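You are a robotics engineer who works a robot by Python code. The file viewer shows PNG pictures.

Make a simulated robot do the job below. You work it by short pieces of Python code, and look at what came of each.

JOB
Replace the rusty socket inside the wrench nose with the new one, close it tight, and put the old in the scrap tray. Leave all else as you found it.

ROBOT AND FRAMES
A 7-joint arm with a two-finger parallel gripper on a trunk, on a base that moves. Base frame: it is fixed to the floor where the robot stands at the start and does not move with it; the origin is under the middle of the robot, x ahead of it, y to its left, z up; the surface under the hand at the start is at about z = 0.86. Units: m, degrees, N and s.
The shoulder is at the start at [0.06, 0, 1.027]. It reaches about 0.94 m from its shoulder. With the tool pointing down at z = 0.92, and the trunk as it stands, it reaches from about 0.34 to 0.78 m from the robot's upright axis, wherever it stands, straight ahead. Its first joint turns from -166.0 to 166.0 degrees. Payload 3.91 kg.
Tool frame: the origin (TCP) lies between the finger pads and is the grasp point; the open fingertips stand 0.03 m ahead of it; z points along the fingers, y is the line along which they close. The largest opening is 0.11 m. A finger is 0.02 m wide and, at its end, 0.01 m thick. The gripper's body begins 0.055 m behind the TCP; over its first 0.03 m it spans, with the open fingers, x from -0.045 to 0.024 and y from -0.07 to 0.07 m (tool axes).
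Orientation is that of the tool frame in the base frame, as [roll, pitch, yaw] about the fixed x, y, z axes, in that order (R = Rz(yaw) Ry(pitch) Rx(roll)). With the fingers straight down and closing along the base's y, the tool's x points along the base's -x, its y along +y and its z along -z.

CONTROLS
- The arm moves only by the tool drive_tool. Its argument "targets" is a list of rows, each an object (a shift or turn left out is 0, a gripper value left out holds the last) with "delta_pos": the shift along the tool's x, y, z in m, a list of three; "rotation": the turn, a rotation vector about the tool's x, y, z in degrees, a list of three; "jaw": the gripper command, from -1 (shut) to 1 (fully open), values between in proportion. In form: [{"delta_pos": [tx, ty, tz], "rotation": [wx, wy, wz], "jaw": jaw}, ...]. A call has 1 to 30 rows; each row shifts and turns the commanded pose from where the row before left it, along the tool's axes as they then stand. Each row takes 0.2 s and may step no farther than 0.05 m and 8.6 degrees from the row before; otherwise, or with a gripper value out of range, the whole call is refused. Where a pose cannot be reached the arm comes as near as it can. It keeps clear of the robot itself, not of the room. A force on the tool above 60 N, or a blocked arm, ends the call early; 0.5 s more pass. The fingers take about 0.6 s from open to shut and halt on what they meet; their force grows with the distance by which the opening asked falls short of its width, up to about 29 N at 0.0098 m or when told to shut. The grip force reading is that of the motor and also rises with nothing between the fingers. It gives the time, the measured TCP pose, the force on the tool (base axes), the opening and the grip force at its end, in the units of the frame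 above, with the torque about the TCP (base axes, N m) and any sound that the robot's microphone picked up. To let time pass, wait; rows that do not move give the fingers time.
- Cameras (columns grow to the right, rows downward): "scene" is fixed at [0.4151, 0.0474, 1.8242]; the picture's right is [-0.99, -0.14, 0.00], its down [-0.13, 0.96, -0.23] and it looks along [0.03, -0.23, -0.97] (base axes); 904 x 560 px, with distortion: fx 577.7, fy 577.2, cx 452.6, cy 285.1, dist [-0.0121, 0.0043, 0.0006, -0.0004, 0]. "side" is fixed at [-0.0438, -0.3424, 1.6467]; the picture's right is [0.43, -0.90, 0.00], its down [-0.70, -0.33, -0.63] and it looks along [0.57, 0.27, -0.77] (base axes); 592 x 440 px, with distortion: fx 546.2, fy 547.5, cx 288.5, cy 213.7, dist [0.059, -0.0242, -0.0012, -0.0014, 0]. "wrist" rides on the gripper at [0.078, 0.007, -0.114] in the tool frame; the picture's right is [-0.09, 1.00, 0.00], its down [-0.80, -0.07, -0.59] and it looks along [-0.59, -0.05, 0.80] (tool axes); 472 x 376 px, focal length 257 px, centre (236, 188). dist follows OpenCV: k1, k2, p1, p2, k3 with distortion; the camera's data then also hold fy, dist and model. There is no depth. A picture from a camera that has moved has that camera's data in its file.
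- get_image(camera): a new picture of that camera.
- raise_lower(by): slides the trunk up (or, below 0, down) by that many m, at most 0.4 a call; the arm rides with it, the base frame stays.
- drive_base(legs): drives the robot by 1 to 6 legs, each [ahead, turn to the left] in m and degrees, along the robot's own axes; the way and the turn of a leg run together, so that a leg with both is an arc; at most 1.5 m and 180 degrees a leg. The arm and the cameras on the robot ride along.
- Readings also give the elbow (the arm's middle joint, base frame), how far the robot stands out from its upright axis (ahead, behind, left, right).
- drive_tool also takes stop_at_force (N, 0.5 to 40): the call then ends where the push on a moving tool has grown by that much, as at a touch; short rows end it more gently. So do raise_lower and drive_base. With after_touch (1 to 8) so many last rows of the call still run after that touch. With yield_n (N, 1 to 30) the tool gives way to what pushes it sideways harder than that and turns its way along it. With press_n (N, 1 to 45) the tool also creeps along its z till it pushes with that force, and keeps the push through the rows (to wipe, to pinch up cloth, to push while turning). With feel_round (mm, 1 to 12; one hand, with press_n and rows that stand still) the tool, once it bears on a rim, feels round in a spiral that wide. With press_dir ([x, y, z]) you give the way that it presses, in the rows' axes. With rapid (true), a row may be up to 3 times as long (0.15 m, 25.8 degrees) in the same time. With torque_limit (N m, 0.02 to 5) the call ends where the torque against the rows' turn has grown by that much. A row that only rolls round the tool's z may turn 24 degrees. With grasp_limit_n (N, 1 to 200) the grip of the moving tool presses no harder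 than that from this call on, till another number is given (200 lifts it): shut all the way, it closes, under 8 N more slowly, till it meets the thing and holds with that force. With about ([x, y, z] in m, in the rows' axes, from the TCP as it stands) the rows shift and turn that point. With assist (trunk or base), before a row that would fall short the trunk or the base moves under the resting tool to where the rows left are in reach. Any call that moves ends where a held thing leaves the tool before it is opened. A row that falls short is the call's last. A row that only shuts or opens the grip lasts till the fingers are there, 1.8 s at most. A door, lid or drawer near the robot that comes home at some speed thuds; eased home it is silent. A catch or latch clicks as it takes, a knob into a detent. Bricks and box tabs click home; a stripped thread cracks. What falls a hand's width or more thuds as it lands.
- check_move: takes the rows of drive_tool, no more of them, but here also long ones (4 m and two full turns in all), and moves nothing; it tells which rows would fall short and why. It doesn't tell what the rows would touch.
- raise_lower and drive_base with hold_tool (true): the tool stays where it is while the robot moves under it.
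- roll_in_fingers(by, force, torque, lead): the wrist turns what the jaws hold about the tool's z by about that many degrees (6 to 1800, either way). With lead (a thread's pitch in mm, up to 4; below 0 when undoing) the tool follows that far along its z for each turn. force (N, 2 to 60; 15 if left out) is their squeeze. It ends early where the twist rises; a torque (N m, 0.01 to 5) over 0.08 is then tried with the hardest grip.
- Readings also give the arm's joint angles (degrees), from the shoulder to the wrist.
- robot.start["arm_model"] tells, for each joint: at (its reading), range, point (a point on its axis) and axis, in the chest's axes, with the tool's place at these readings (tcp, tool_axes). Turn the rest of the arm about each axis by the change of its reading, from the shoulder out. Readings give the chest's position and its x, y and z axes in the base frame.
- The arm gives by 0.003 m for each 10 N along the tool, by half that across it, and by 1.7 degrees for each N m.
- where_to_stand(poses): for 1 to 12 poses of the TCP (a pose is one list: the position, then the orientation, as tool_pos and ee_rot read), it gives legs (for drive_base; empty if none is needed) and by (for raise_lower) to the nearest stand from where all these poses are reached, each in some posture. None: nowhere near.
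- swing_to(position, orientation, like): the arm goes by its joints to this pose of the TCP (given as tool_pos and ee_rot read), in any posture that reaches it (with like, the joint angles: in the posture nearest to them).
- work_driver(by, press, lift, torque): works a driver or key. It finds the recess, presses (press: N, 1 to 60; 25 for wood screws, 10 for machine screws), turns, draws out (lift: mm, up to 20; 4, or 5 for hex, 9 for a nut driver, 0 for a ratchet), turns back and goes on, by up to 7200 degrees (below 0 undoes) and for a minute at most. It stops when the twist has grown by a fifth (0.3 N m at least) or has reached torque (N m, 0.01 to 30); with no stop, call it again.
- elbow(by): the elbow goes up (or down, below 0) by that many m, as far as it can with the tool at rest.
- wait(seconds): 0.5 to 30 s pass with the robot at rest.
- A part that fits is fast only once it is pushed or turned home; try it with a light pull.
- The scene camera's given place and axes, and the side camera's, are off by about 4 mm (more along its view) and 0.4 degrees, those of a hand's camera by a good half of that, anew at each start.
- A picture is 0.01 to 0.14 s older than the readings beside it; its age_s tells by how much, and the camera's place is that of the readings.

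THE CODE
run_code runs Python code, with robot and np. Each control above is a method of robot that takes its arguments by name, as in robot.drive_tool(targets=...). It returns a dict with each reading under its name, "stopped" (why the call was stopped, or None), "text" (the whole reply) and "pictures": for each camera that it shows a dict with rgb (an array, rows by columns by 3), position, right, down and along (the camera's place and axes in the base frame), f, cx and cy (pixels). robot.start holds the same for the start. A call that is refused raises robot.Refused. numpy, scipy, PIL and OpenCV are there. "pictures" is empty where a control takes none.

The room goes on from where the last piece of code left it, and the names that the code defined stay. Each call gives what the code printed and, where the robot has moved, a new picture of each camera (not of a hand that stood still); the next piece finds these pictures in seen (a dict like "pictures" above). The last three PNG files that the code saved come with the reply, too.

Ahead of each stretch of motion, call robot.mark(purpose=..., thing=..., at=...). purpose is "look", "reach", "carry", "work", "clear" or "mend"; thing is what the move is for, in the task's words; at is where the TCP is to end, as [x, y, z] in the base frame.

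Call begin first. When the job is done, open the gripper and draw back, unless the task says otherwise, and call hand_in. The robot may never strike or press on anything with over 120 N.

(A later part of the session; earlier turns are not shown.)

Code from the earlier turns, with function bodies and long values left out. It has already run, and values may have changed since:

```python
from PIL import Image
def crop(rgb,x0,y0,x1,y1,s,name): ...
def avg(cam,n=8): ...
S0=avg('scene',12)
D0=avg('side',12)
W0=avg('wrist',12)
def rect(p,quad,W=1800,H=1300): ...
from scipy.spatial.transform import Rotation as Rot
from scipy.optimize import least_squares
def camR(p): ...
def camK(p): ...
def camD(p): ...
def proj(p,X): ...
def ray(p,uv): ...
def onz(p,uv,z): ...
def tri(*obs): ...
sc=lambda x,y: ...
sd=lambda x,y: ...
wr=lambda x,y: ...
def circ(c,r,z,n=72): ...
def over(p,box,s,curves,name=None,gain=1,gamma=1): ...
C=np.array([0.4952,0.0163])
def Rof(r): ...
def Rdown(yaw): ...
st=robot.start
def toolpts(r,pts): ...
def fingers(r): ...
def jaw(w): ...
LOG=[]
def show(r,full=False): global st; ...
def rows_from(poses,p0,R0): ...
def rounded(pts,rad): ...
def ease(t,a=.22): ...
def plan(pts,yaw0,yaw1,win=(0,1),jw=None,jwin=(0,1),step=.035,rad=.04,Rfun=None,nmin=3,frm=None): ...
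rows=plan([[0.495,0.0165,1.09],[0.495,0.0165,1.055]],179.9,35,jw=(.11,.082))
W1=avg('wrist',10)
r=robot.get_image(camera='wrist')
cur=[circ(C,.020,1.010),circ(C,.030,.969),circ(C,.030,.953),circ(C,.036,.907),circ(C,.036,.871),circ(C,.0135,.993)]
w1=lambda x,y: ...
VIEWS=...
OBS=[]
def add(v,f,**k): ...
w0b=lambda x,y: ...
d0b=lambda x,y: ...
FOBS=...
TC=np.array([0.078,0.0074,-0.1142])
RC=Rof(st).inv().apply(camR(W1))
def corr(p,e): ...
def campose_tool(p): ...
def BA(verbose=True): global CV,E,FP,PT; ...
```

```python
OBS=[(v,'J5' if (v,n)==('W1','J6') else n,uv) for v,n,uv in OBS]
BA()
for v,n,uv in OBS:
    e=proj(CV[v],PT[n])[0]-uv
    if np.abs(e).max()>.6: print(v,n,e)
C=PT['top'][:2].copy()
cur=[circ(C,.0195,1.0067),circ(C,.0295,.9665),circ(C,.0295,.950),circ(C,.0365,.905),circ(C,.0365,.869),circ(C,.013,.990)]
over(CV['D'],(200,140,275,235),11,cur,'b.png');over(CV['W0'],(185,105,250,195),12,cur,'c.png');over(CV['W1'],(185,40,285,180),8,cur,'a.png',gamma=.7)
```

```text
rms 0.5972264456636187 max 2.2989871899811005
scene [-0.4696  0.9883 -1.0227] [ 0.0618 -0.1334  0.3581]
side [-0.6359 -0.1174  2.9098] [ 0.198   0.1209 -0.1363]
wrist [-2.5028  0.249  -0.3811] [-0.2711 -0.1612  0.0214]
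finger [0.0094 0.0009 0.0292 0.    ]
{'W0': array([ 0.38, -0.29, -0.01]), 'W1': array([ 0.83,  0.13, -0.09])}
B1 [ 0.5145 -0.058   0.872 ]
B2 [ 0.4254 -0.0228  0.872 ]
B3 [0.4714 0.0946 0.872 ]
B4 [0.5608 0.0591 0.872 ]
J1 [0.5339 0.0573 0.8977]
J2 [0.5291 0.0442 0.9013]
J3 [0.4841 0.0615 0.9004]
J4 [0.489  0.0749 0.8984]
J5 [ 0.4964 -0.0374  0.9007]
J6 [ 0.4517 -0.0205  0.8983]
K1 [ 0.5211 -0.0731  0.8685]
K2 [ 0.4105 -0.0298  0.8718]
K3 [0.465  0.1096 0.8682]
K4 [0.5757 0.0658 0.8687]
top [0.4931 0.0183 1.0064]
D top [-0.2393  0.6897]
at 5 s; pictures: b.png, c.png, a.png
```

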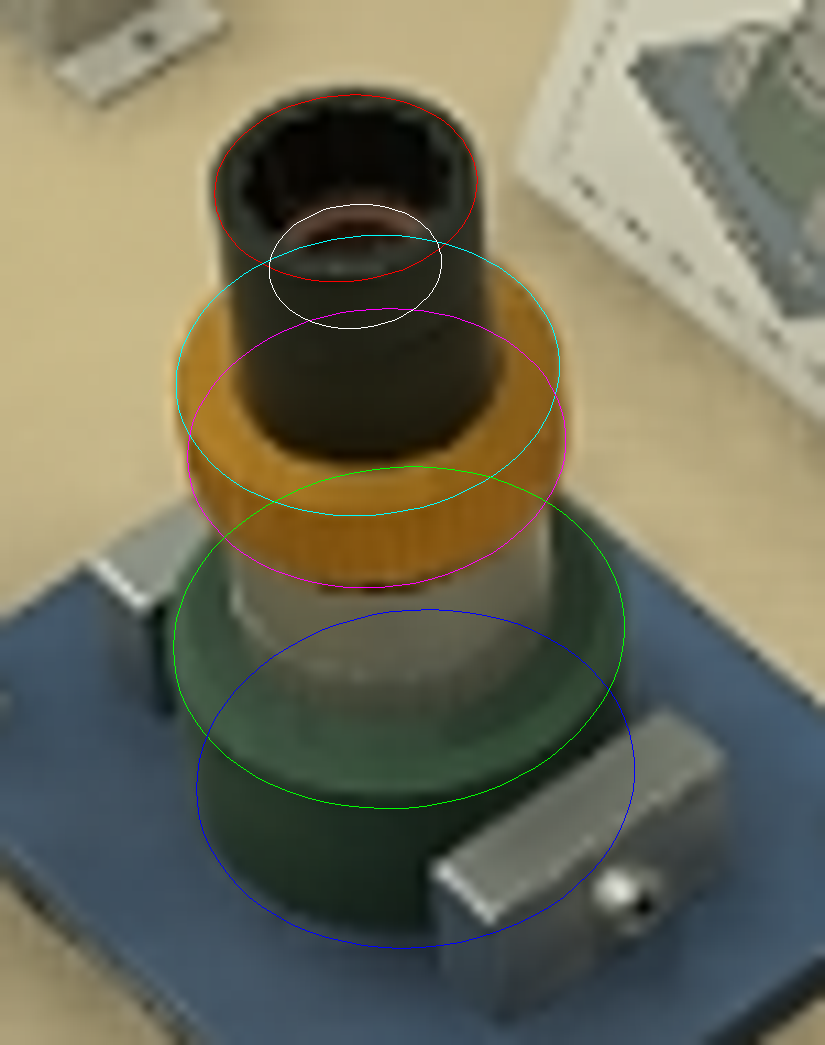

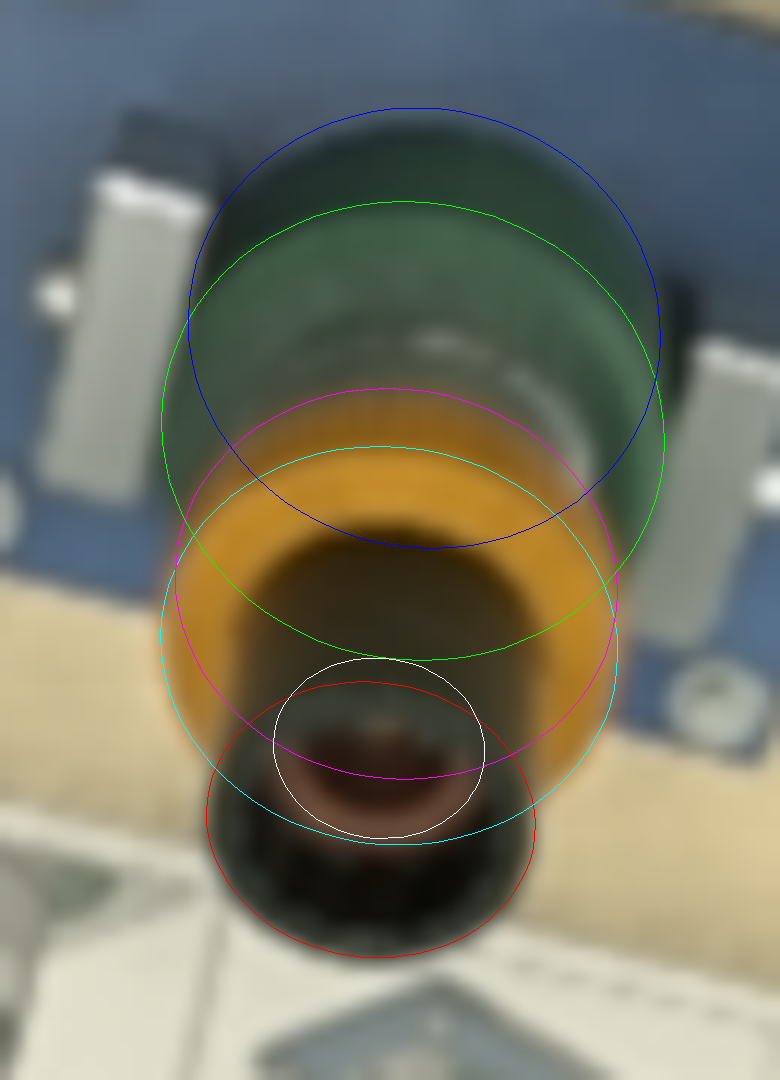

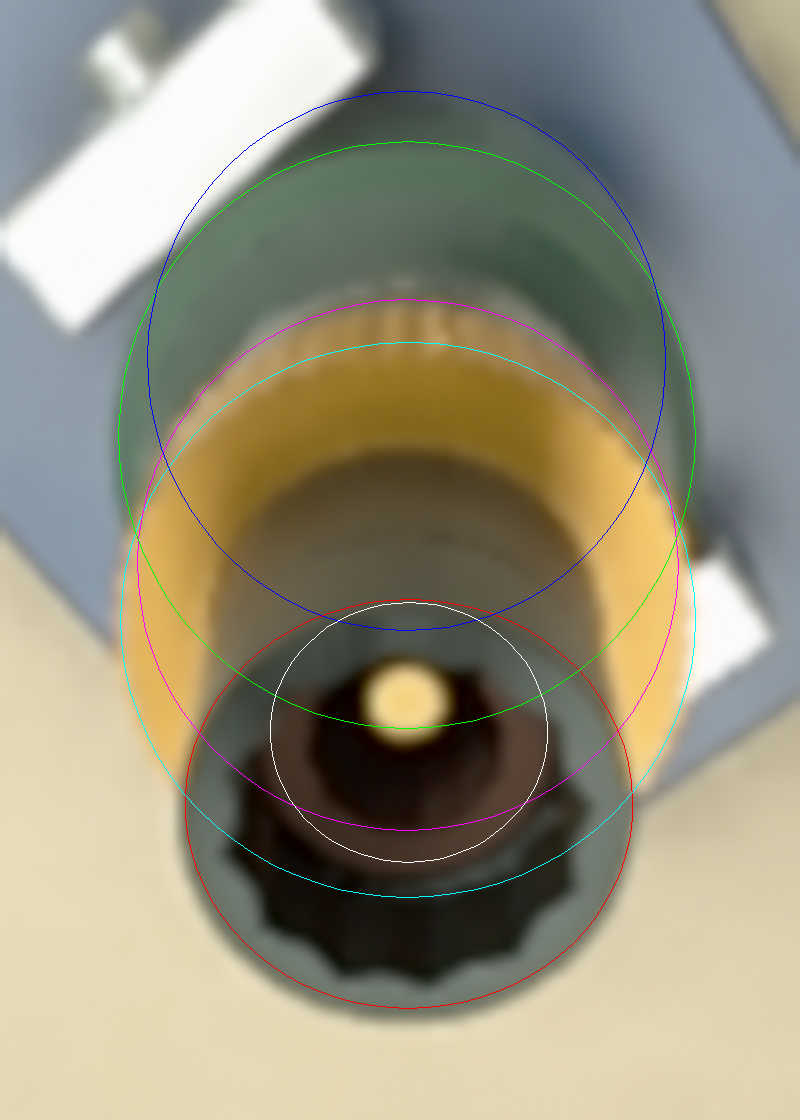

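```python
cmd={'tool_pos':np.array([0.4952,0.0183,1.0558]),'ee_rot':[180,0,35.0]}
def advance(rows):
    p=np.array(cmd['tool_pos']);R=Rof(cmd)
    for r in rows:
        p=p+R.apply(r.get('delta_pos',[0,0,0])); R=R*Rot.from_rotvec(r.get('rotation',[0,0,0]),degrees=True)
    cmd['tool_pos']=p; cmd['ee_rot']=list(R.as_euler('xyz',degrees=True))
def go(rows,**k):
    r=show(robot.drive_tool(targets=rows,**k))
    if r['stopped'] or any(x in k for x in('press_n','yield_n')):
        cmd['tool_pos']=np.array(r['tool_pos']);cmd['ee_rot']=list(r['ee_rot']); print('STOPPED/RESYNC',r['stopped'])
    else: advance(rows)
    print('cmd',cmd['tool_pos'],np.round(cmd['ee_rot'],2),'read-cmd mm',np.round((np.array(r['tool_pos'])-cmd['tool_pos'])*1e3,1),'F tool',np.round(Rof(r).inv().apply(r['contact_force']),1))
    return r
STILL={'delta_pos':[0,0,0]}
C=np.array([0.493,0.0182])
go(plan([[C[0],C[1],1.03],[C[0],C[1],.9815]],35,35,frm=cmd,step=.022)+[{'jaw':-1}]+[STILL]*2)
```

```text
time: 7.0
tool_pos: [0.492, 0.0171, 0.9811]
ee_rot: [-180.0, 0.0, 35.1]
contact_force: [-1.1, 2.5, 0.3]
mean force: [-1.1, 1.28, 0.11]
torque: [-0.22, -0.15, -0.09]
gripper_width: 0.0579
grasp_force: 29.2
joint angles: [-10.6, 16.1, -9.7, 114.0, 3.5, 50.2, 143.8]
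joints allow a turn about the tool's z of: [30.0, -360.0]
chest position: [-0.0007, -0.0005, 1.0266]
cmd [0.493  0.0182 0.9815] [180.   0.  35.] read-cmd mm [-1.  -1.1 -0.4] F tool [ 0.5 -2.7 -0.3]
at 7 s; pictures: scene, wrist, side
```

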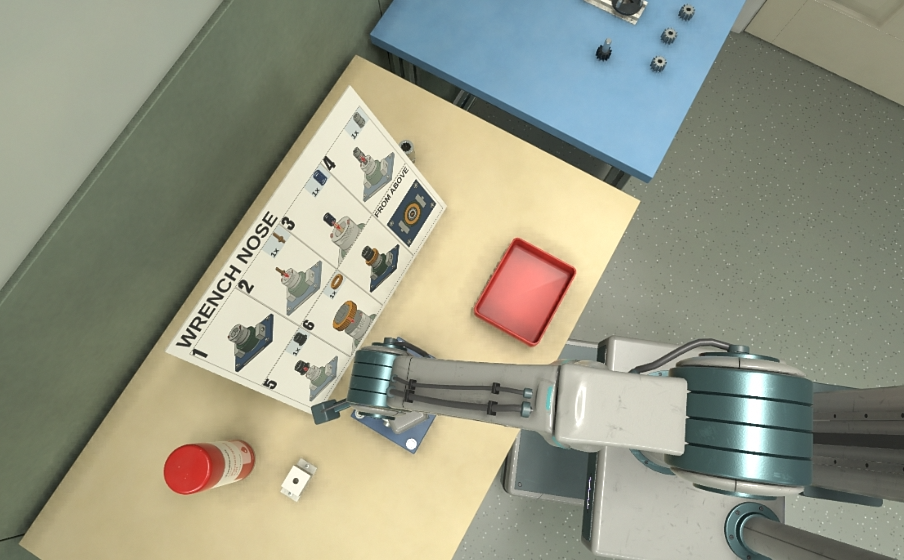

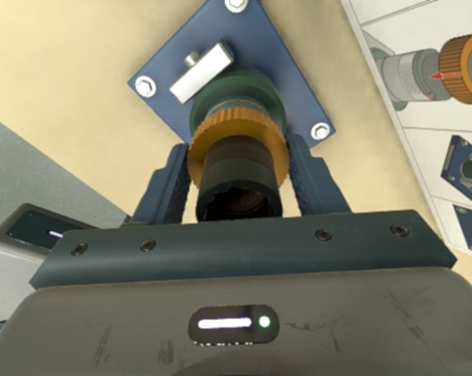

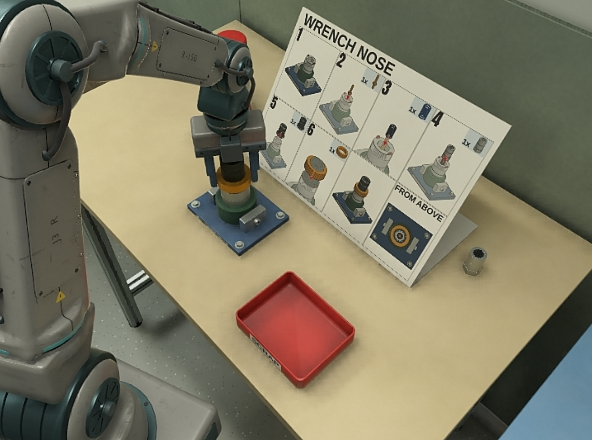

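```python
from scipy.ndimage import map_coordinates, gaussian_filter1d
def wrist(n=8):
    p=avg('wrist',n); return p, corr(p,E['wrist'])
def edges(p,curve,search=3.,minmag=6,chan=None):
    """subpixel edges along normals of a projected curve -> (idx, pts, normals)"""
    uv=proj(p,curve); t=np.gradient(uv,axis=0); t/=np.linalg.norm(t,axis=1)[:,None]+1e-12; n=np.c_[t[:,1],-t[:,0]]
    s=np.arange(-search-1,search+1.01,.1); img=p['rgbf']; out=[]
    for i,(q,nn) in enumerate(zip(uv,n)):
        xy=q+s[:,None]*nn-.5
        if xy.min()<0 or xy[:,0].max()>img.shape[1]-1 or xy[:,1].max()>img.shape[0]-1: continue
        v=np.array([map_coordinates(img[...,c],[xy[:,1],xy[:,0]],order=1) for c in range(3)])
        g=gaussian_filter1d(v,6,axis=1,order=1)*10
        m=np.linalg.norm(g,axis=0) if chan is None else np.abs(np.array(chan)@g)
        k=10+np.argmax(m[10:-10])
        if m[k]>minmag and 10<k<len(s)-11: out.append((i,q+s[k]*nn,nn))
    if not out: return np.zeros(0,int),np.zeros((0,2)),np.zeros((0,2))
    return np.array([o[0] for o in out]),np.array([o[1] for o in out]),np.array([o[2] for o in out])
def washer(p,X,r=.008):
    X=np.array(X)
    for it in range(3):
        cv=circ(X,r,X[2],40); i,q,n=edges(p,cv,3 if it==0 else 1.5,15)
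        if len(i)<22: return None
        s=least_squares(lambda x:np.sum((proj(p,circ(x[:2],x[2],X[2],40))[i]-q)*n,1),[X[0],X[1],r],x_scale=.001,loss='cauchy',f_scale=.2)
        X=np.r_[s.x[:2],X[2]]; r=s.x[2]
    return X,r,np.median(np.abs(s.fun)),len(i)
W2,w=wrist(10)
print('cam tool',campose_tool(W2)[0])
for nm,pp in (('W1',CV['W1']),('W0',CV['W0']),('S',CV['S']),('W2',w)):
  for b in ('B1','B2','B3','B4'):
    o=washer(pp,PT[b])
    if o: print(nm,b,np.round((o[0]-PT[b])*1e3,2),o[1:])
cur=[circ(C,.020,1.008),circ(C,.030,.9675),circ(C,.030,.951),circ(C,.0365,.905)]+[circ(PT[b],.008,.872) for b in('B1','B3','B4')]
over(w,(120,0,350,230),6,cur,'a.png',gamma=.7)
```

```text
cam tool [0.4925 0.018  0.9804]
W1 B1 [-0.23 -0.19  0.  ] (np.float64(0.008623675806067422), np.float64(0.08979790802270106), 41)
W1 B3 [-0.01 -0.16  0.  ] (np.float64(0.008513062646100742), np.float64(0.08986690745797882), 41)
W0 B1 [-0.58  0.47  0.  ] (np.float64(0.00829576352834841), np.float64(0.05495084922531154), 37)
W0 B2 [-0.1   0.27  0.  ] (np.float64(0.008637979569805158), np.float64(0.004930904427724424), 41)
W0 B3 [ 0.26 -0.24  0.  ] (np.float64(0.008481039773496799), np.float64(0.09755395422843746), 41)
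W0 B4 [2.15 0.98 0.  ] (np.float64(0.010336517112356601), np.float64(0.30925666719402223), 41)
S B1 [0.11 0.23 0.  ] (np.float64(0.008398076943594736), np.float64(0.09221883068889274), 41)
S B2 [ 0.12 -0.01  0.  ] (np.float64(0.008606607102035015), np.float64(0.11472308691871938), 41)
S B3 [ 0.04 -0.12  0.  ] (np.float64(0.008398198773074333), np.float64(0.10043782372199894), 41)
S B4 [-0.03  0.11  0.  ] (np.float64(0.008372781133509304), np.float64(0.08897516315453856), 41)
W2 B1 [-0.62 -0.3   0.  ] (np.float64(0.008373878518247781), np.float64(0.09116901296358376), 41)
W2 B3 [-0.75 -0.51  0.  ] (np.float64(0.008384681329594888), np.float64(0.015666377822930243), 41)
at 7 s; pictures: a.png
```

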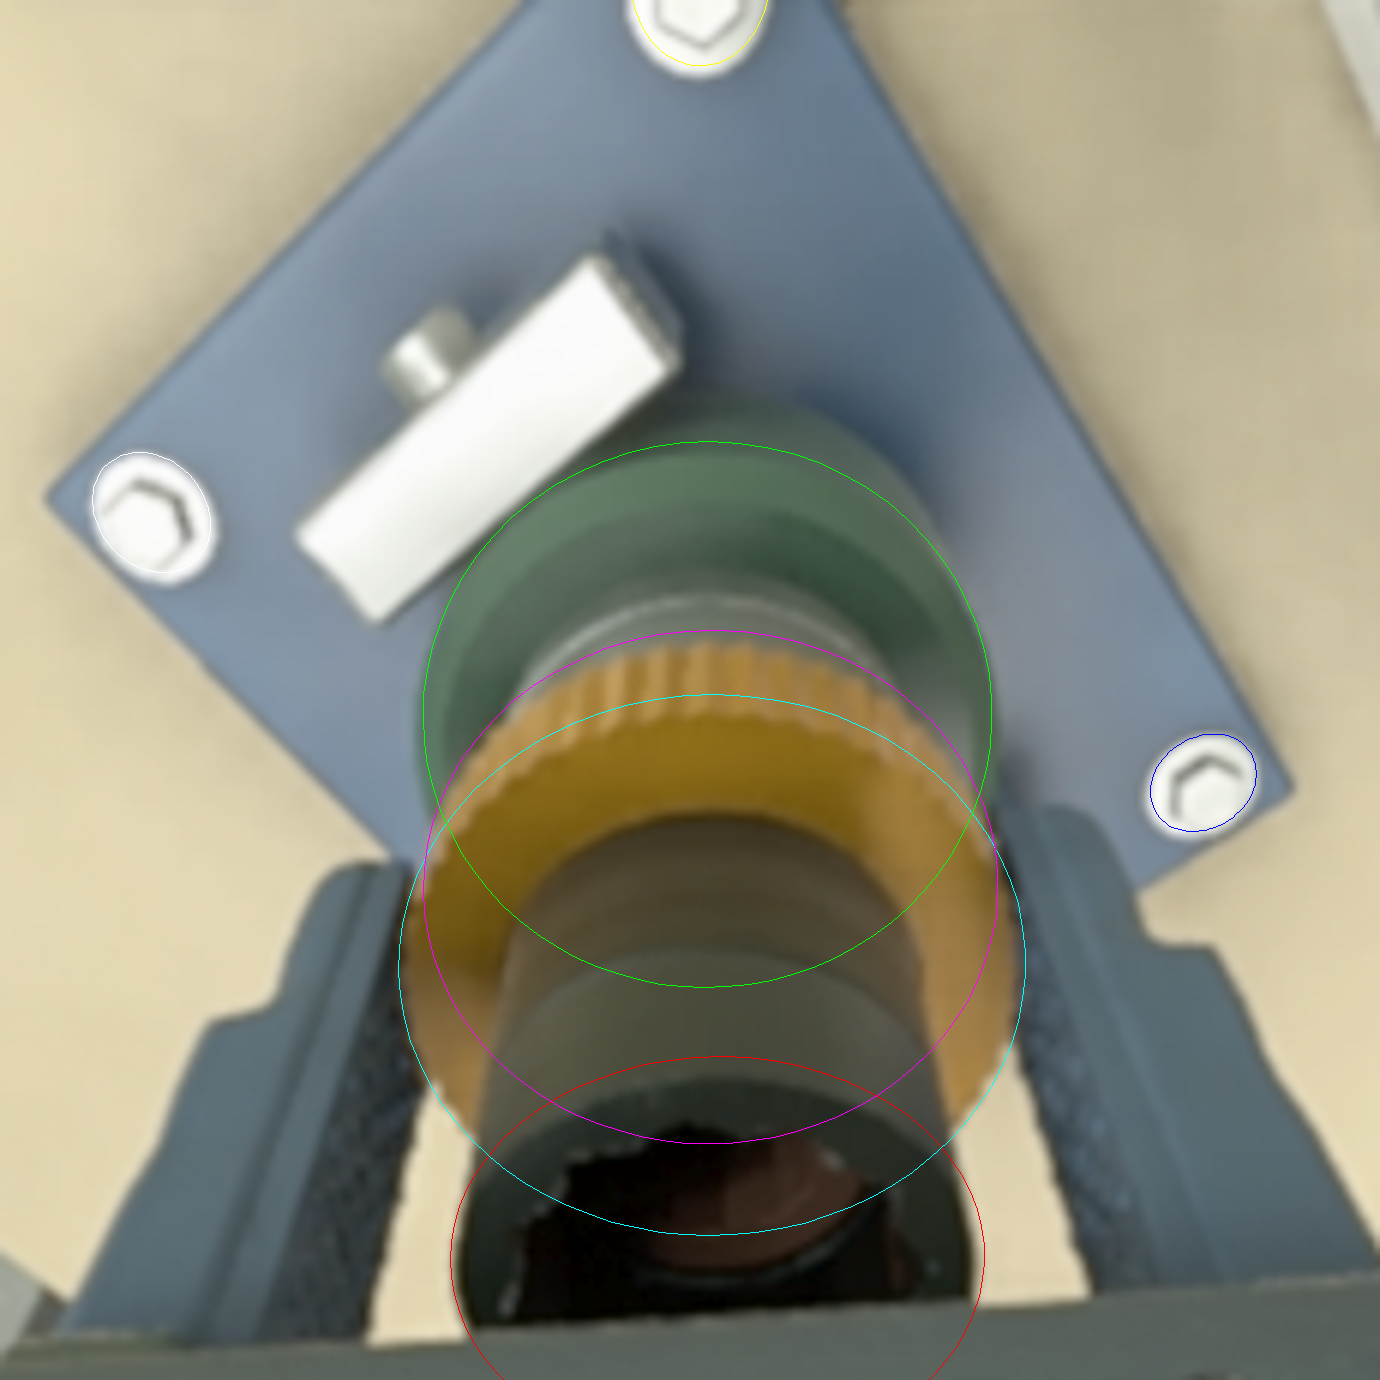

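```python
def turn(deg,lead,step=20,extra=(0,0,0)):
    """deg about the tool's z (+ tightens); lead m/turn; extra = base-frame shift spread over the turn"""
    n=int(np.ceil(abs(deg)/step)); p0=np.array(cmd['tool_pos']);R0=Rof(cmd)
    return rows_from([(p0+(np.array(extra)+[0,0,-lead*deg/360])*i/n,R0*Rot.from_rotvec([0,0,deg*i/n],degrees=True),None) for i in range(1,n+1)],p0,R0)
robot.mark(purpose='work',thing='ring nut of the wrench nose',at=[0.493,0.0182,0.984])
r=go(turn(-4,.002,2),torque_limit=1.6)
if not r['stopped'] and abs(r['torque'][2])<1.5:
    r=go(turn(-16,.002,8),torque_limit=1.0)
    if not r['stopped'] and abs(r['torque'][2])<.6:
        r=go(turn(-70,.002,18)+[STILL]*2,torque_limit=1.0)
```

```text
time: 7.8
tool_pos: [0.492, 0.0171, 0.9811]
ee_rot: [-180.0, 0.0, 39.2]
contact_force: [-1.9, 2.2, 0.2]
torque: [-0.06, -0.03, -0.07]
gripper_width: 0.0579
grasp_force: 29.0
joint angles: [-10.0, 16.1, -9.1, 114.0, 3.3, 50.2, 140.0]
joints allow a turn about the tool's z of: [90.0, -360.0]
chest position: [-0.0007, -0.0005, 1.0266]
cmd [0.493  0.0182 0.9815] [180.   0.  39.] read-cmd mm [-1.  -1.1 -0.4] F tool [-0.1 -2.9 -0.2]
time: 8.6
tool_pos: [0.492, 0.0171, 0.9812]
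ee_rot: [180.0, -0.1, 55.1]
contact_force: [0.7, 1.3, 1.4]
torque: [0.1, 0.31, -0.03]
gripper_width: 0.0579
grasp_force: 29.1
joint angles: [-7.9, 16.0, -6.5, 114.0, 2.4, 50.2, 125.0]
joints allow a turn about the tool's z of: [50.0, -360.0]
chest position: [-0.0007, -0.0007, 1.0266]
cmd [0.493  0.0182 0.9816] [180.   0.  55.] read-cmd mm [-1.  -1.1 -0.4] F tool [ 1.5 -0.2 -1.4]
time: 9.8
tool_pos: [0.492, 0.0172, 0.9816]
ee_rot: [-179.9, 0.1, 125.1]
contact_force: [-3.3, 0.4, -0.9]
mean force: [-0.72, 0.39, 0.68]
torque: [0.2, -0.3, 0.01]
gripper_width: 0.0579
grasp_force: 29.2
joint angles: [1.5, 15.9, 4.5, 113.9, -1.7, 50.2, 58.7]
joints allow a turn about the tool's z of: [120.0, -290.0]
chest position: [-0.0009, -0.0007, 1.0266]
cmd [0.493  0.0182 0.982 ] [-180.    0.  125.] read-cmd mm [-1.  -1.  -0.4] F tool [ 2.2 -2.5  0.9]
at 10 s; pictures: scene, wrist, side
```

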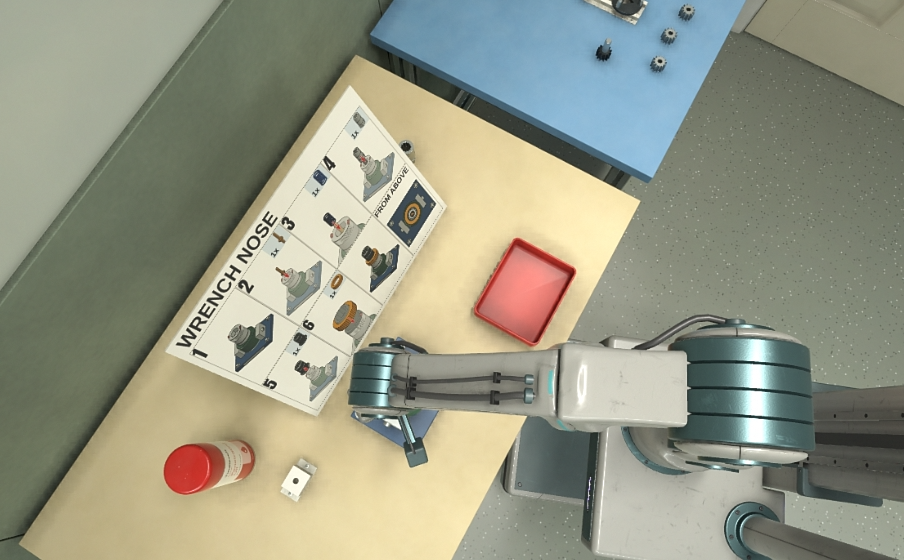

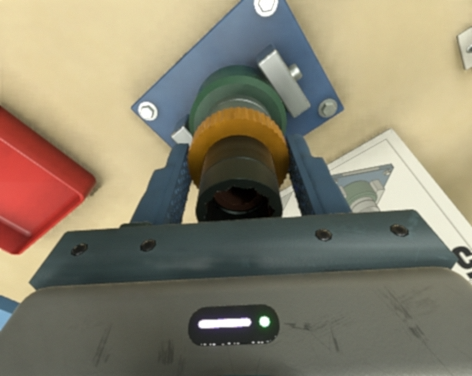

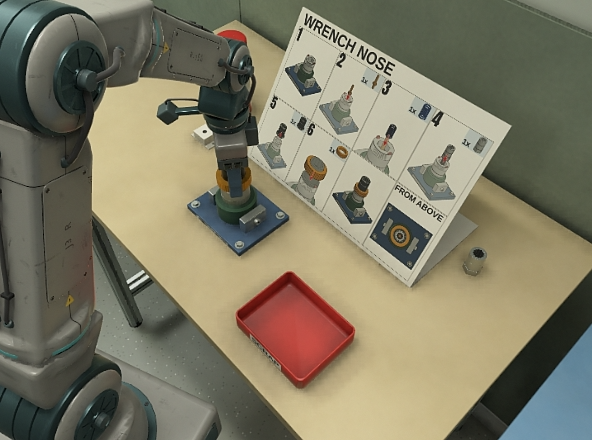

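```python
W3,w=wrist(8); VIEWS['W2']=dict(p=W2,cam='wrist'); VIEWS['W3']=dict(p=W3,cam='wrist')
r=go(turn(-240,.002,22)+[STILL]*3,torque_limit=1.0)
W4,w=wrist(8); VIEWS['W4']=dict(p=W4,cam='wrist')
ims=[over(x,(170,80,310,230),5,[],gamma=.7) for x in (W2,W3,W4)]
def hcat(ims,name):
    o=Image.new('RGB',(sum(i.width for i in ims),max(i.height for i in ims))); x=0
    for i in ims: o.paste(i,(x,0)); x+=i.width
    o.save(name)
hcat(ims,'a.png')
```

```text
time: 12.7
tool_pos: [0.4923, 0.0174, 0.983]
ee_rot: [-179.9, -0.1, 5.4]
contact_force: [-0.3, 3.5, 0.3]
mean force: [-0.59, 3.13, 0.25]
torque: [-0.07, -0.03, -0.03]
gripper_width: 0.0579
grasp_force: 28.9
joint angles: [39.6, 22.5, 50.7, 114.0, -21.6, 53.2, -163.3]
joints allow a turn about the tool's z of: [360.0, -50.0]
chest position: [-0.0007, -0.0005, 1.0268]
cmd [0.493  0.0182 0.9833] [180.   0.   5.] read-cmd mm [-0.7 -0.8 -0.3] F tool [ 0.  -3.5 -0.3]
at 13 s; pictures: scene, wrist, side
```

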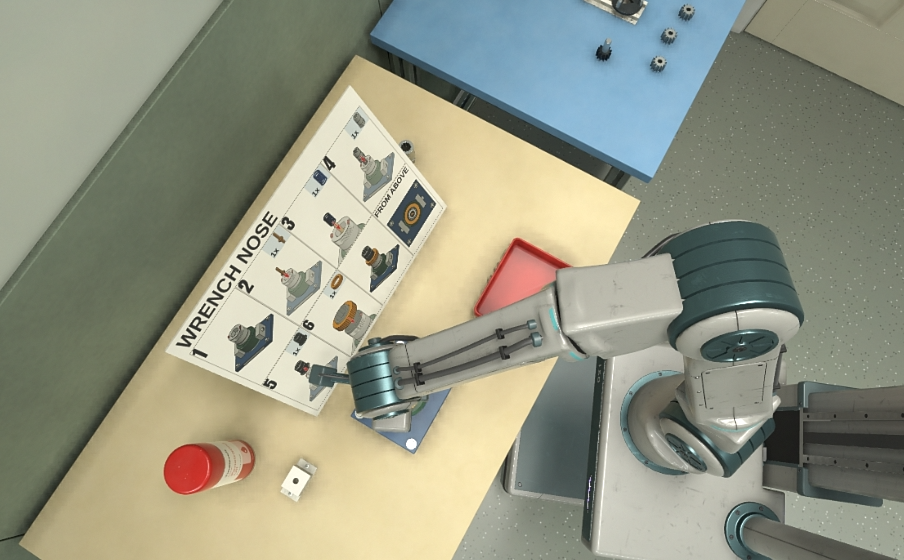

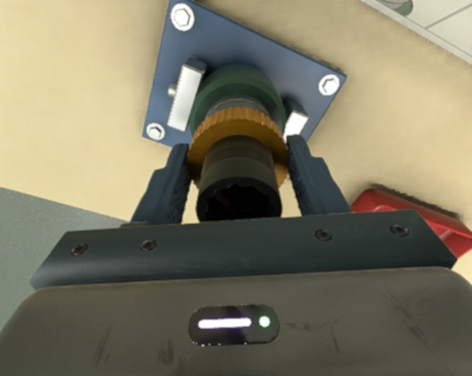

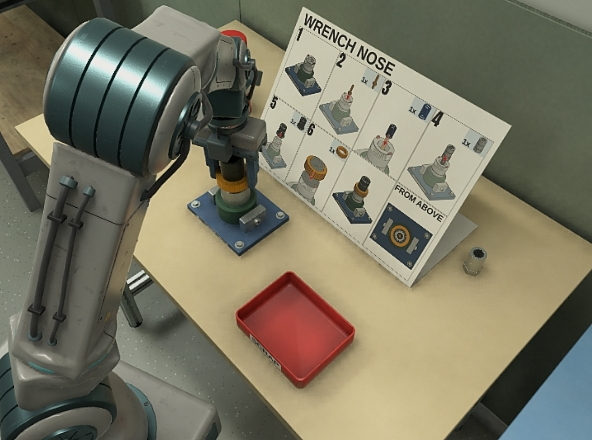

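```python
r=go([{'delta_pos':[0,0,-.0012]}]+[STILL]*3)
```

```text
time: 13.8
tool_pos: [0.4923, 0.0174, 0.983]
ee_rot: [-179.9, -0.2, 5.1]
contact_force: [-0.9, 2.1, -3.9]
mean force: [-1.0, 1.24, -3.02]
torque: [-0.11, -0.06, -0.03]
gripper_width: 0.0579
grasp_force: 28.9
joint angles: [39.5, 22.4, 50.6, 114.0, -21.5, 53.2, -163.0]
joints allow a turn about the tool's z of: [360.0, -50.0]
chest position: [-0.0006, -0.0006, 1.0268]
cmd [0.493  0.0182 0.9845] [180.   0.   5.] read-cmd mm [-0.7 -0.8 -1.5] F tool [-0.7 -2.2  3.9]
at 14 s; pictures: scene, wrist, side
```

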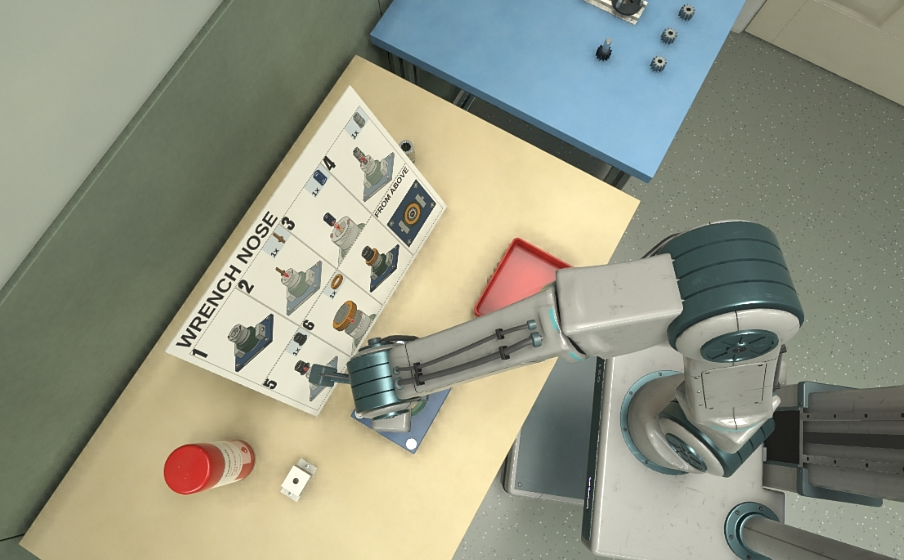

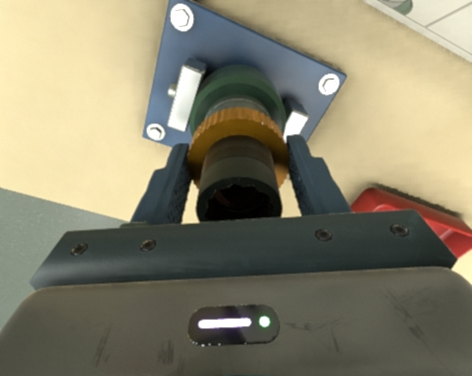

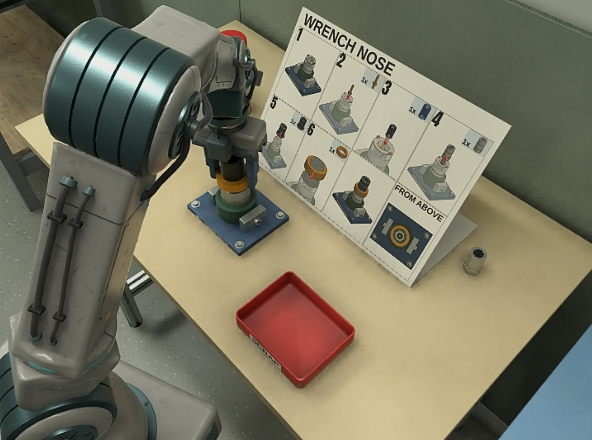

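View /workdir/runs/start0/a.png

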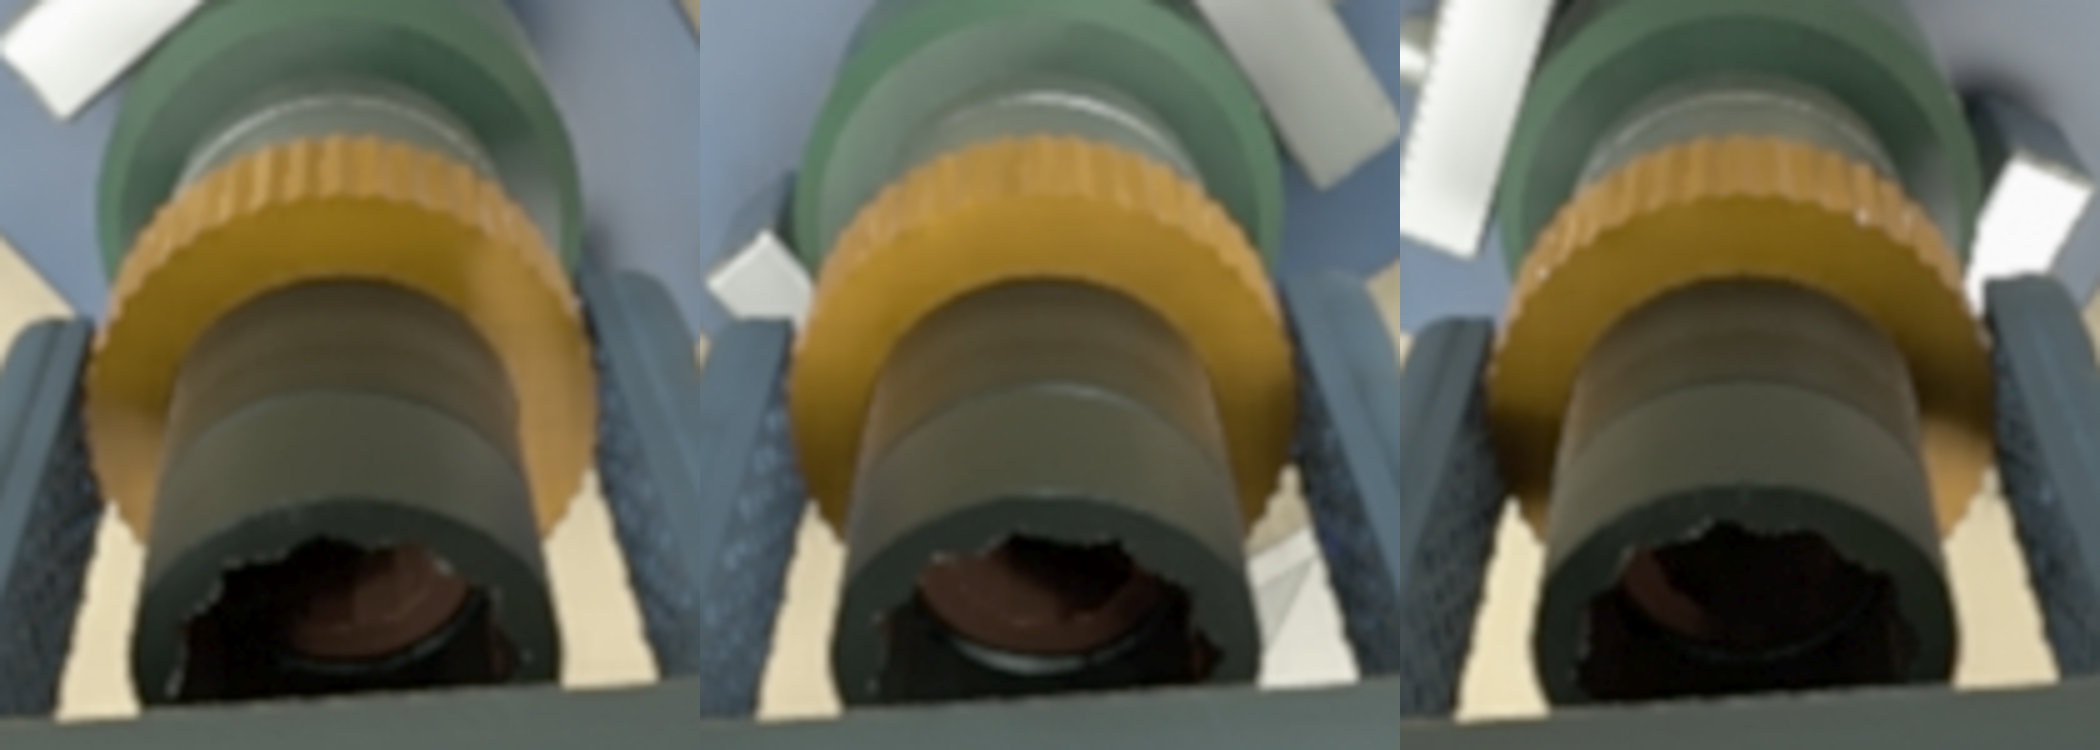

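```python
undone=330
def brief(rows,**k):
    import io,contextlib
    with contextlib.redirect_stdout(io.StringIO()): r=go(rows,**k)
    known=('time','tool_pos','ee_rot','contact_force','mean force','torque','gripper_width','grasp_force','joint','elbow','trunk','robot x','stands','chest')
    print('t',r['time'],'pos',r['tool_pos'],'rot',r['ee_rot'],'d',np.round((np.array(r['tool_pos'])-cmd['tool_pos'])*1e3,1),'F',r.get('mean force',r['contact_force']),'T',r['torque'],'w',r['gripper_width'],r['grasp_force'],'q',r['joint angles'],r['stopped'] or '',[l for l in r['text'].split('\n') if not l.startswith(known)])
    return r
r=brief([{'delta_pos':[0,0,.0012]},{'jaw':jaw(.07)}])
r=brief(turn(320,0,23.5,extra=(-.0001,.0002,0))+[{'jaw':-1}]+[STILL]*2)
d0=r['tool_pos'][2]-cmd['tool_pos'][2]
for i in range(3):
    r=brief(turn(-96,.002,23.99+.02,extra=(0,0,.001 if i==0 else 0)) if False else turn(-95,.002,24,extra=(0,0,.001 if i==0 else 0)),torque_limit=1.0); undone+=95
    VIEWS['W%d'%(5+i)]=dict(p=avg('wrist',4),cam='wrist')
    if r['stopped'] or r['tool_pos'][2]-cmd['tool_pos'][2]-d0>-.0004: break
print(undone)
```

```text
t 14.5 pos [0.4925, 0.0173, 0.983] rot [-179.9, -0.2, 5.0] d [-0.5 -0.9 -0.3] F [0.2, -0.1, 0.7] T [-0.02, 0.0, -0.01] w 0.0702 0.2 q [39.4, 22.5, 50.5, 113.9, -21.6, 53.2, -162.9]  []
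t 18.6 pos [0.4919, 0.0174, 0.9824] rot [-179.7, 0.2, 45.1] d [-1.  -1.  -0.9] F [-2.42, 1.54, 0.22] T [0.14, 0.19, 0.02] w 0.0578 29.5 q [-9.5, 16.1, -8.6, 113.7, 3.2, 50.7, 134.2]  []
t 20.3 pos [0.4938, 0.0168, 0.9828] rot [-179.7, -0.1, 140.1] d [ 0.9 -1.6 -2.1] F [-1.9, 0.7, -3.5] T [-0.04, -0.07, 0.03] w 0.0578 28.6 q [3.0, 16.0, 6.2, 113.7, -2.3, 50.7, 44.5]  []
t 21.7 pos [0.4927, 0.0179, 0.9833] rot [-179.9, -0.1, -124.7] d [-0.2 -0.5 -2.1] F [2.0, 3.0, -3.3] T [0.01, -0.02, -0.05] w 0.0577 28.8 q [16.1, 16.6, 21.5, 114.0, -7.9, 50.7, -45.7]  []
t 23.0 pos [0.4925, 0.0174, 0.9841] rot [-179.8, -0.1, -29.8] d [-0.4 -1.  -1.8] F [-1.9, 1.9, -3.5] T [0.02, 0.01, -0.07] w 0.0577 29.2 q [32.5, 19.6, 41.3, 114.0, -16.2, 51.9, -133.0]  []
615
at 23 s; pictures: scene, wrist, side
```

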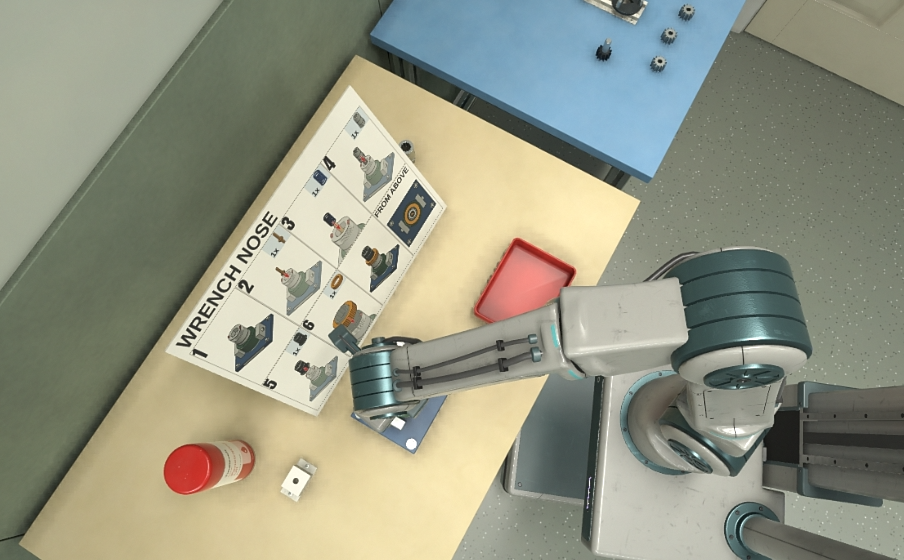

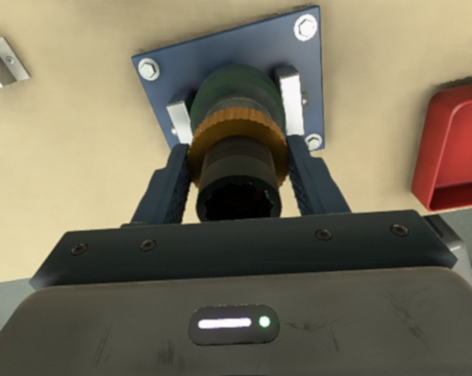

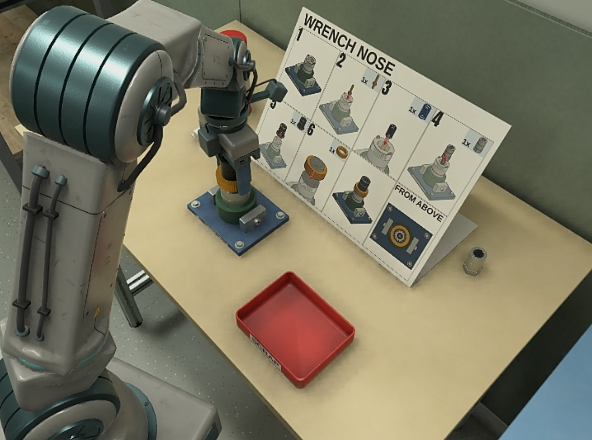

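```python
r=brief([{'delta_pos':[0,0,.001]},{'jaw':jaw(.07)}]+turn(282,0,23.5)+[{'jaw':-1}]+[STILL]*2)
for i in range(3):
    r=brief(turn(-95,.002,24,extra=(0,0,.0011 if i==0 else 0)),torque_limit=1.0); undone+=95
    VIEWS['W%d'%(8+i)]=dict(p=avg('wrist',4),cam='wrist')
    if r['stopped'] or r['contact_force'][2]>-1.8: break
print(undone)
for v in VIEWS:
    if v[0]=='W':
        p,R=campose_tool(VIEWS[v]['p']); print(v,p,np.round(R.as_euler('xyz',degrees=True),2),np.round(np.degrees(R.apply([0,0,1])[:2]),2))
```

```text
t 27.4 pos [0.4914, 0.018, 0.9852] rot [-179.8, 0.0, 47.9] d [-1.5 -0.4  0.3] F [-0.78, 1.74, 0.04] T [0.04, -0.01, 0.02] w 0.058 28.8 q [-9.0, 15.8, -8.0, 113.7, 3.1, 50.8, 131.4]  []
t 28.6 pos [0.4923, 0.0174, 0.9854] rot [-179.9, -0.1, 143.3] d [-0.6 -1.  -1.1] F [-1.0, 1.6, -3.6] T [0.05, -0.03, -0.08] w 0.058 29.3 q [3.3, 15.7, 6.6, 113.7, -2.4, 50.9, 41.3]  []
t 29.9 pos [0.4922, 0.017, 0.9859] rot [-179.8, -0.1, -121.9] d [-0.7 -1.4 -1.2] F [-3.8, 2.6, -1.2] T [0.02, -0.04, 0.01] w 0.058 29.0 q [16.3, 16.5, 21.7, 113.8, -7.9, 51.0, -48.6]  []
805
W0 [0.3741 0.0579 1.2005] [179.99   0.01 179.89] [0.01 0.01]
W1 [0.4951 0.019  1.0558] [180.   0.  35.] [-0.  0.]
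W2 [0.4925 0.018  0.9804] [-179.94   -0.02   35.2 ] [-0.01  0.06]
W3 [0.4935 0.0183 0.9813] [179.99   0.05 125.06] [ 0.04 -0.03]
W4 [0.4916 0.0207 0.9829] [-179.95   -0.11    5.33] [0.1  0.06]
W5 [0.4931 0.0162 0.9837] [-179.69   -0.19  139.92] [-0.34 -0.11]
W6 [0.4949 0.0184 0.984 ] [-179.94   -0.12 -124.81] [-0.02 -0.13]
W7 [0.4936 0.0174 0.9846] [-179.87   -0.03  -29.85] [0.09 0.09]
W8 [0.4922 0.0176 0.9847] [-179.78   -0.07  143.07] [-0.19 -0.14]
W9 [0.4934 0.0183 0.9859] [-179.91   -0.05 -121.99] [ 0.05 -0.1 ]
at 30 s; pictures: scene, wrist, side
```

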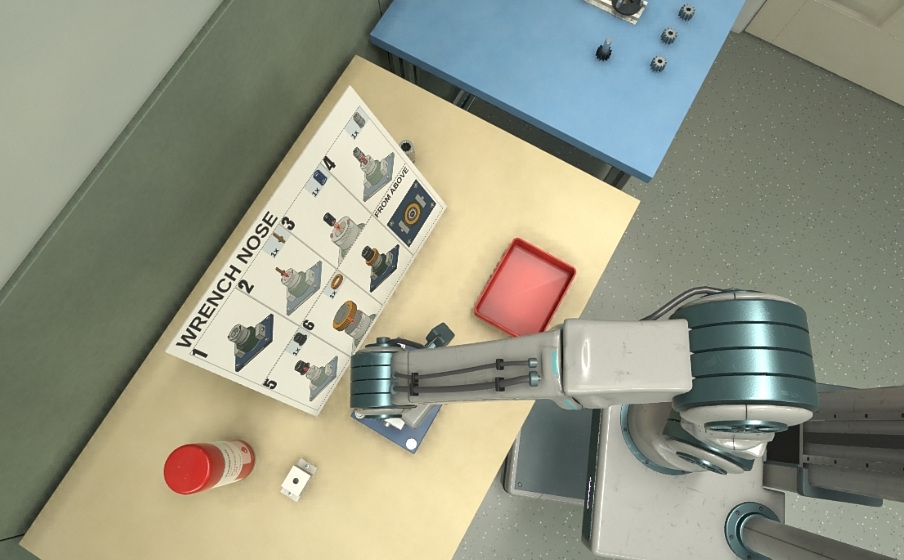

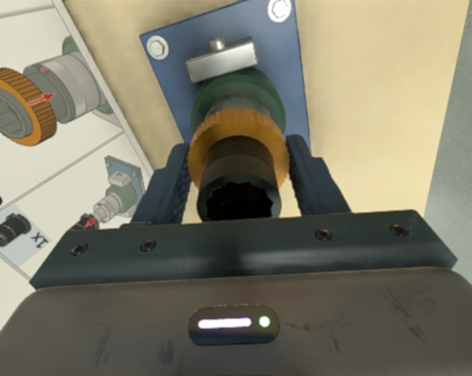

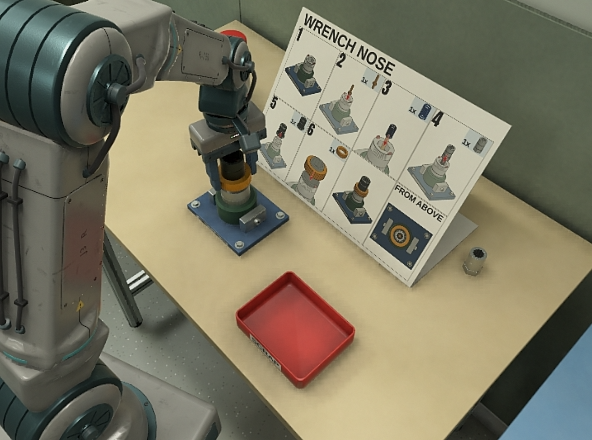

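```python
r=brief(turn(-105,.002,24)+[STILL]*3,torque_limit=1.0); undone+=105; print(undone)
VIEWS['W10']=dict(p=avg('wrist',4),cam='wrist')
```

```text
t 31.7 pos [0.4935, 0.016, 0.9861] rot [-179.8, 0.0, -17.1] d [ 0.6 -2.4 -1.6] F [-0.47, 0.01, -0.95] T [0.0, -0.03, 0.03] w 0.058 28.9 q [34.8, 20.1, 44.2, 113.7, -17.3, 52.7, -144.7]  []
910
at 32 s; pictures: scene, wrist, side
```

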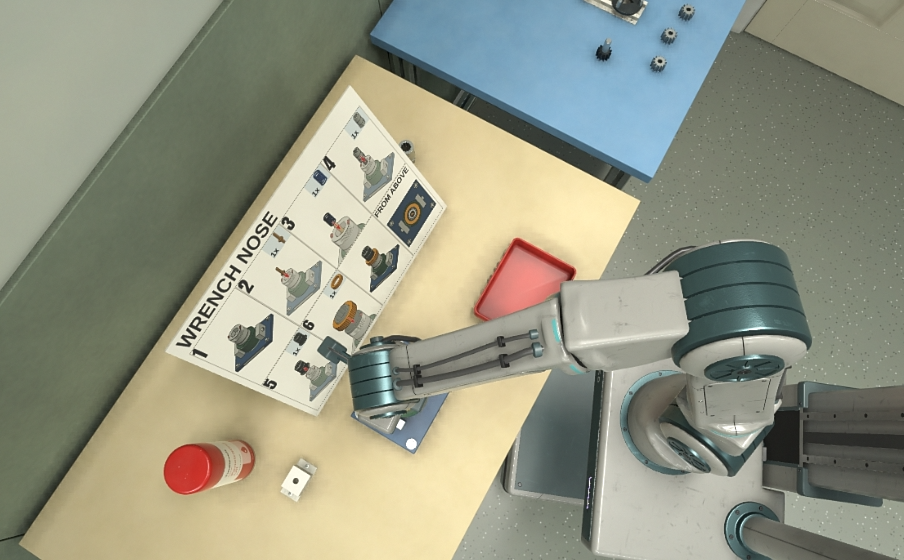

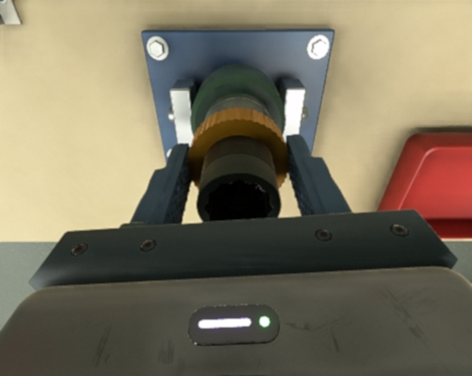

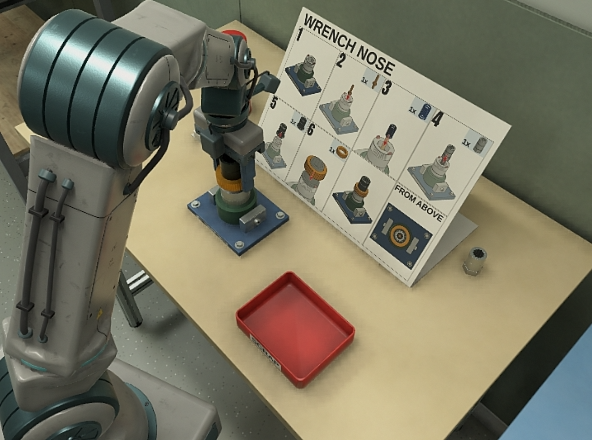

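```python
ring_free=dict(pos=cmd['tool_pos'].copy(),yaw=cmd['ee_rot'][2]); print(ring_free)
def upto(z,step=.01,xy=None):
    p0=np.array(cmd['tool_pos']); p1=np.r_[p0[:2] if xy is None else xy,z]; n=max(1,int(np.ceil(np.linalg.norm(p1-p0)/step)))
    return rows_from([(p0+(p1-p0)*i/n,Rof(cmd),None) for i in range(1,n+1)],p0,Rof(cmd))
robot.mark(purpose='carry',thing='ring nut of the wrench nose',at=[0.46,0.19,0.89])
r=brief(upto(1.004,.004),stop_at_force=6)
VIEWS['W11']=dict(p=avg('wrist',6),cam='wrist')
```

```text
{'pos': array([0.4929, 0.0184, 0.9877]), 'yaw': np.float64(-16.99999999999997)}
t 32.7 pos [0.4935, 0.016, 0.9861] rot [-179.8, 0.0, -17.2] d [0. 0. 0.] F [-1.1, -0.6, 1.0] T [-0.02, -0.01, 0.01] w 0.058 28.8 q [34.7, 20.2, 44.1, 113.7, -17.4, 52.7, -144.6] stopped in row 2: the force on the tool changed by as much as was asked; the commanded pose now lies on the row's line, as far along as the tool got ["stopped in row 2: the force on the tool changed by as much as was asked; the commanded pose now lies on the row's line, as far along as the tool got"]
at 33 s; pictures: scene, wrist, side
```

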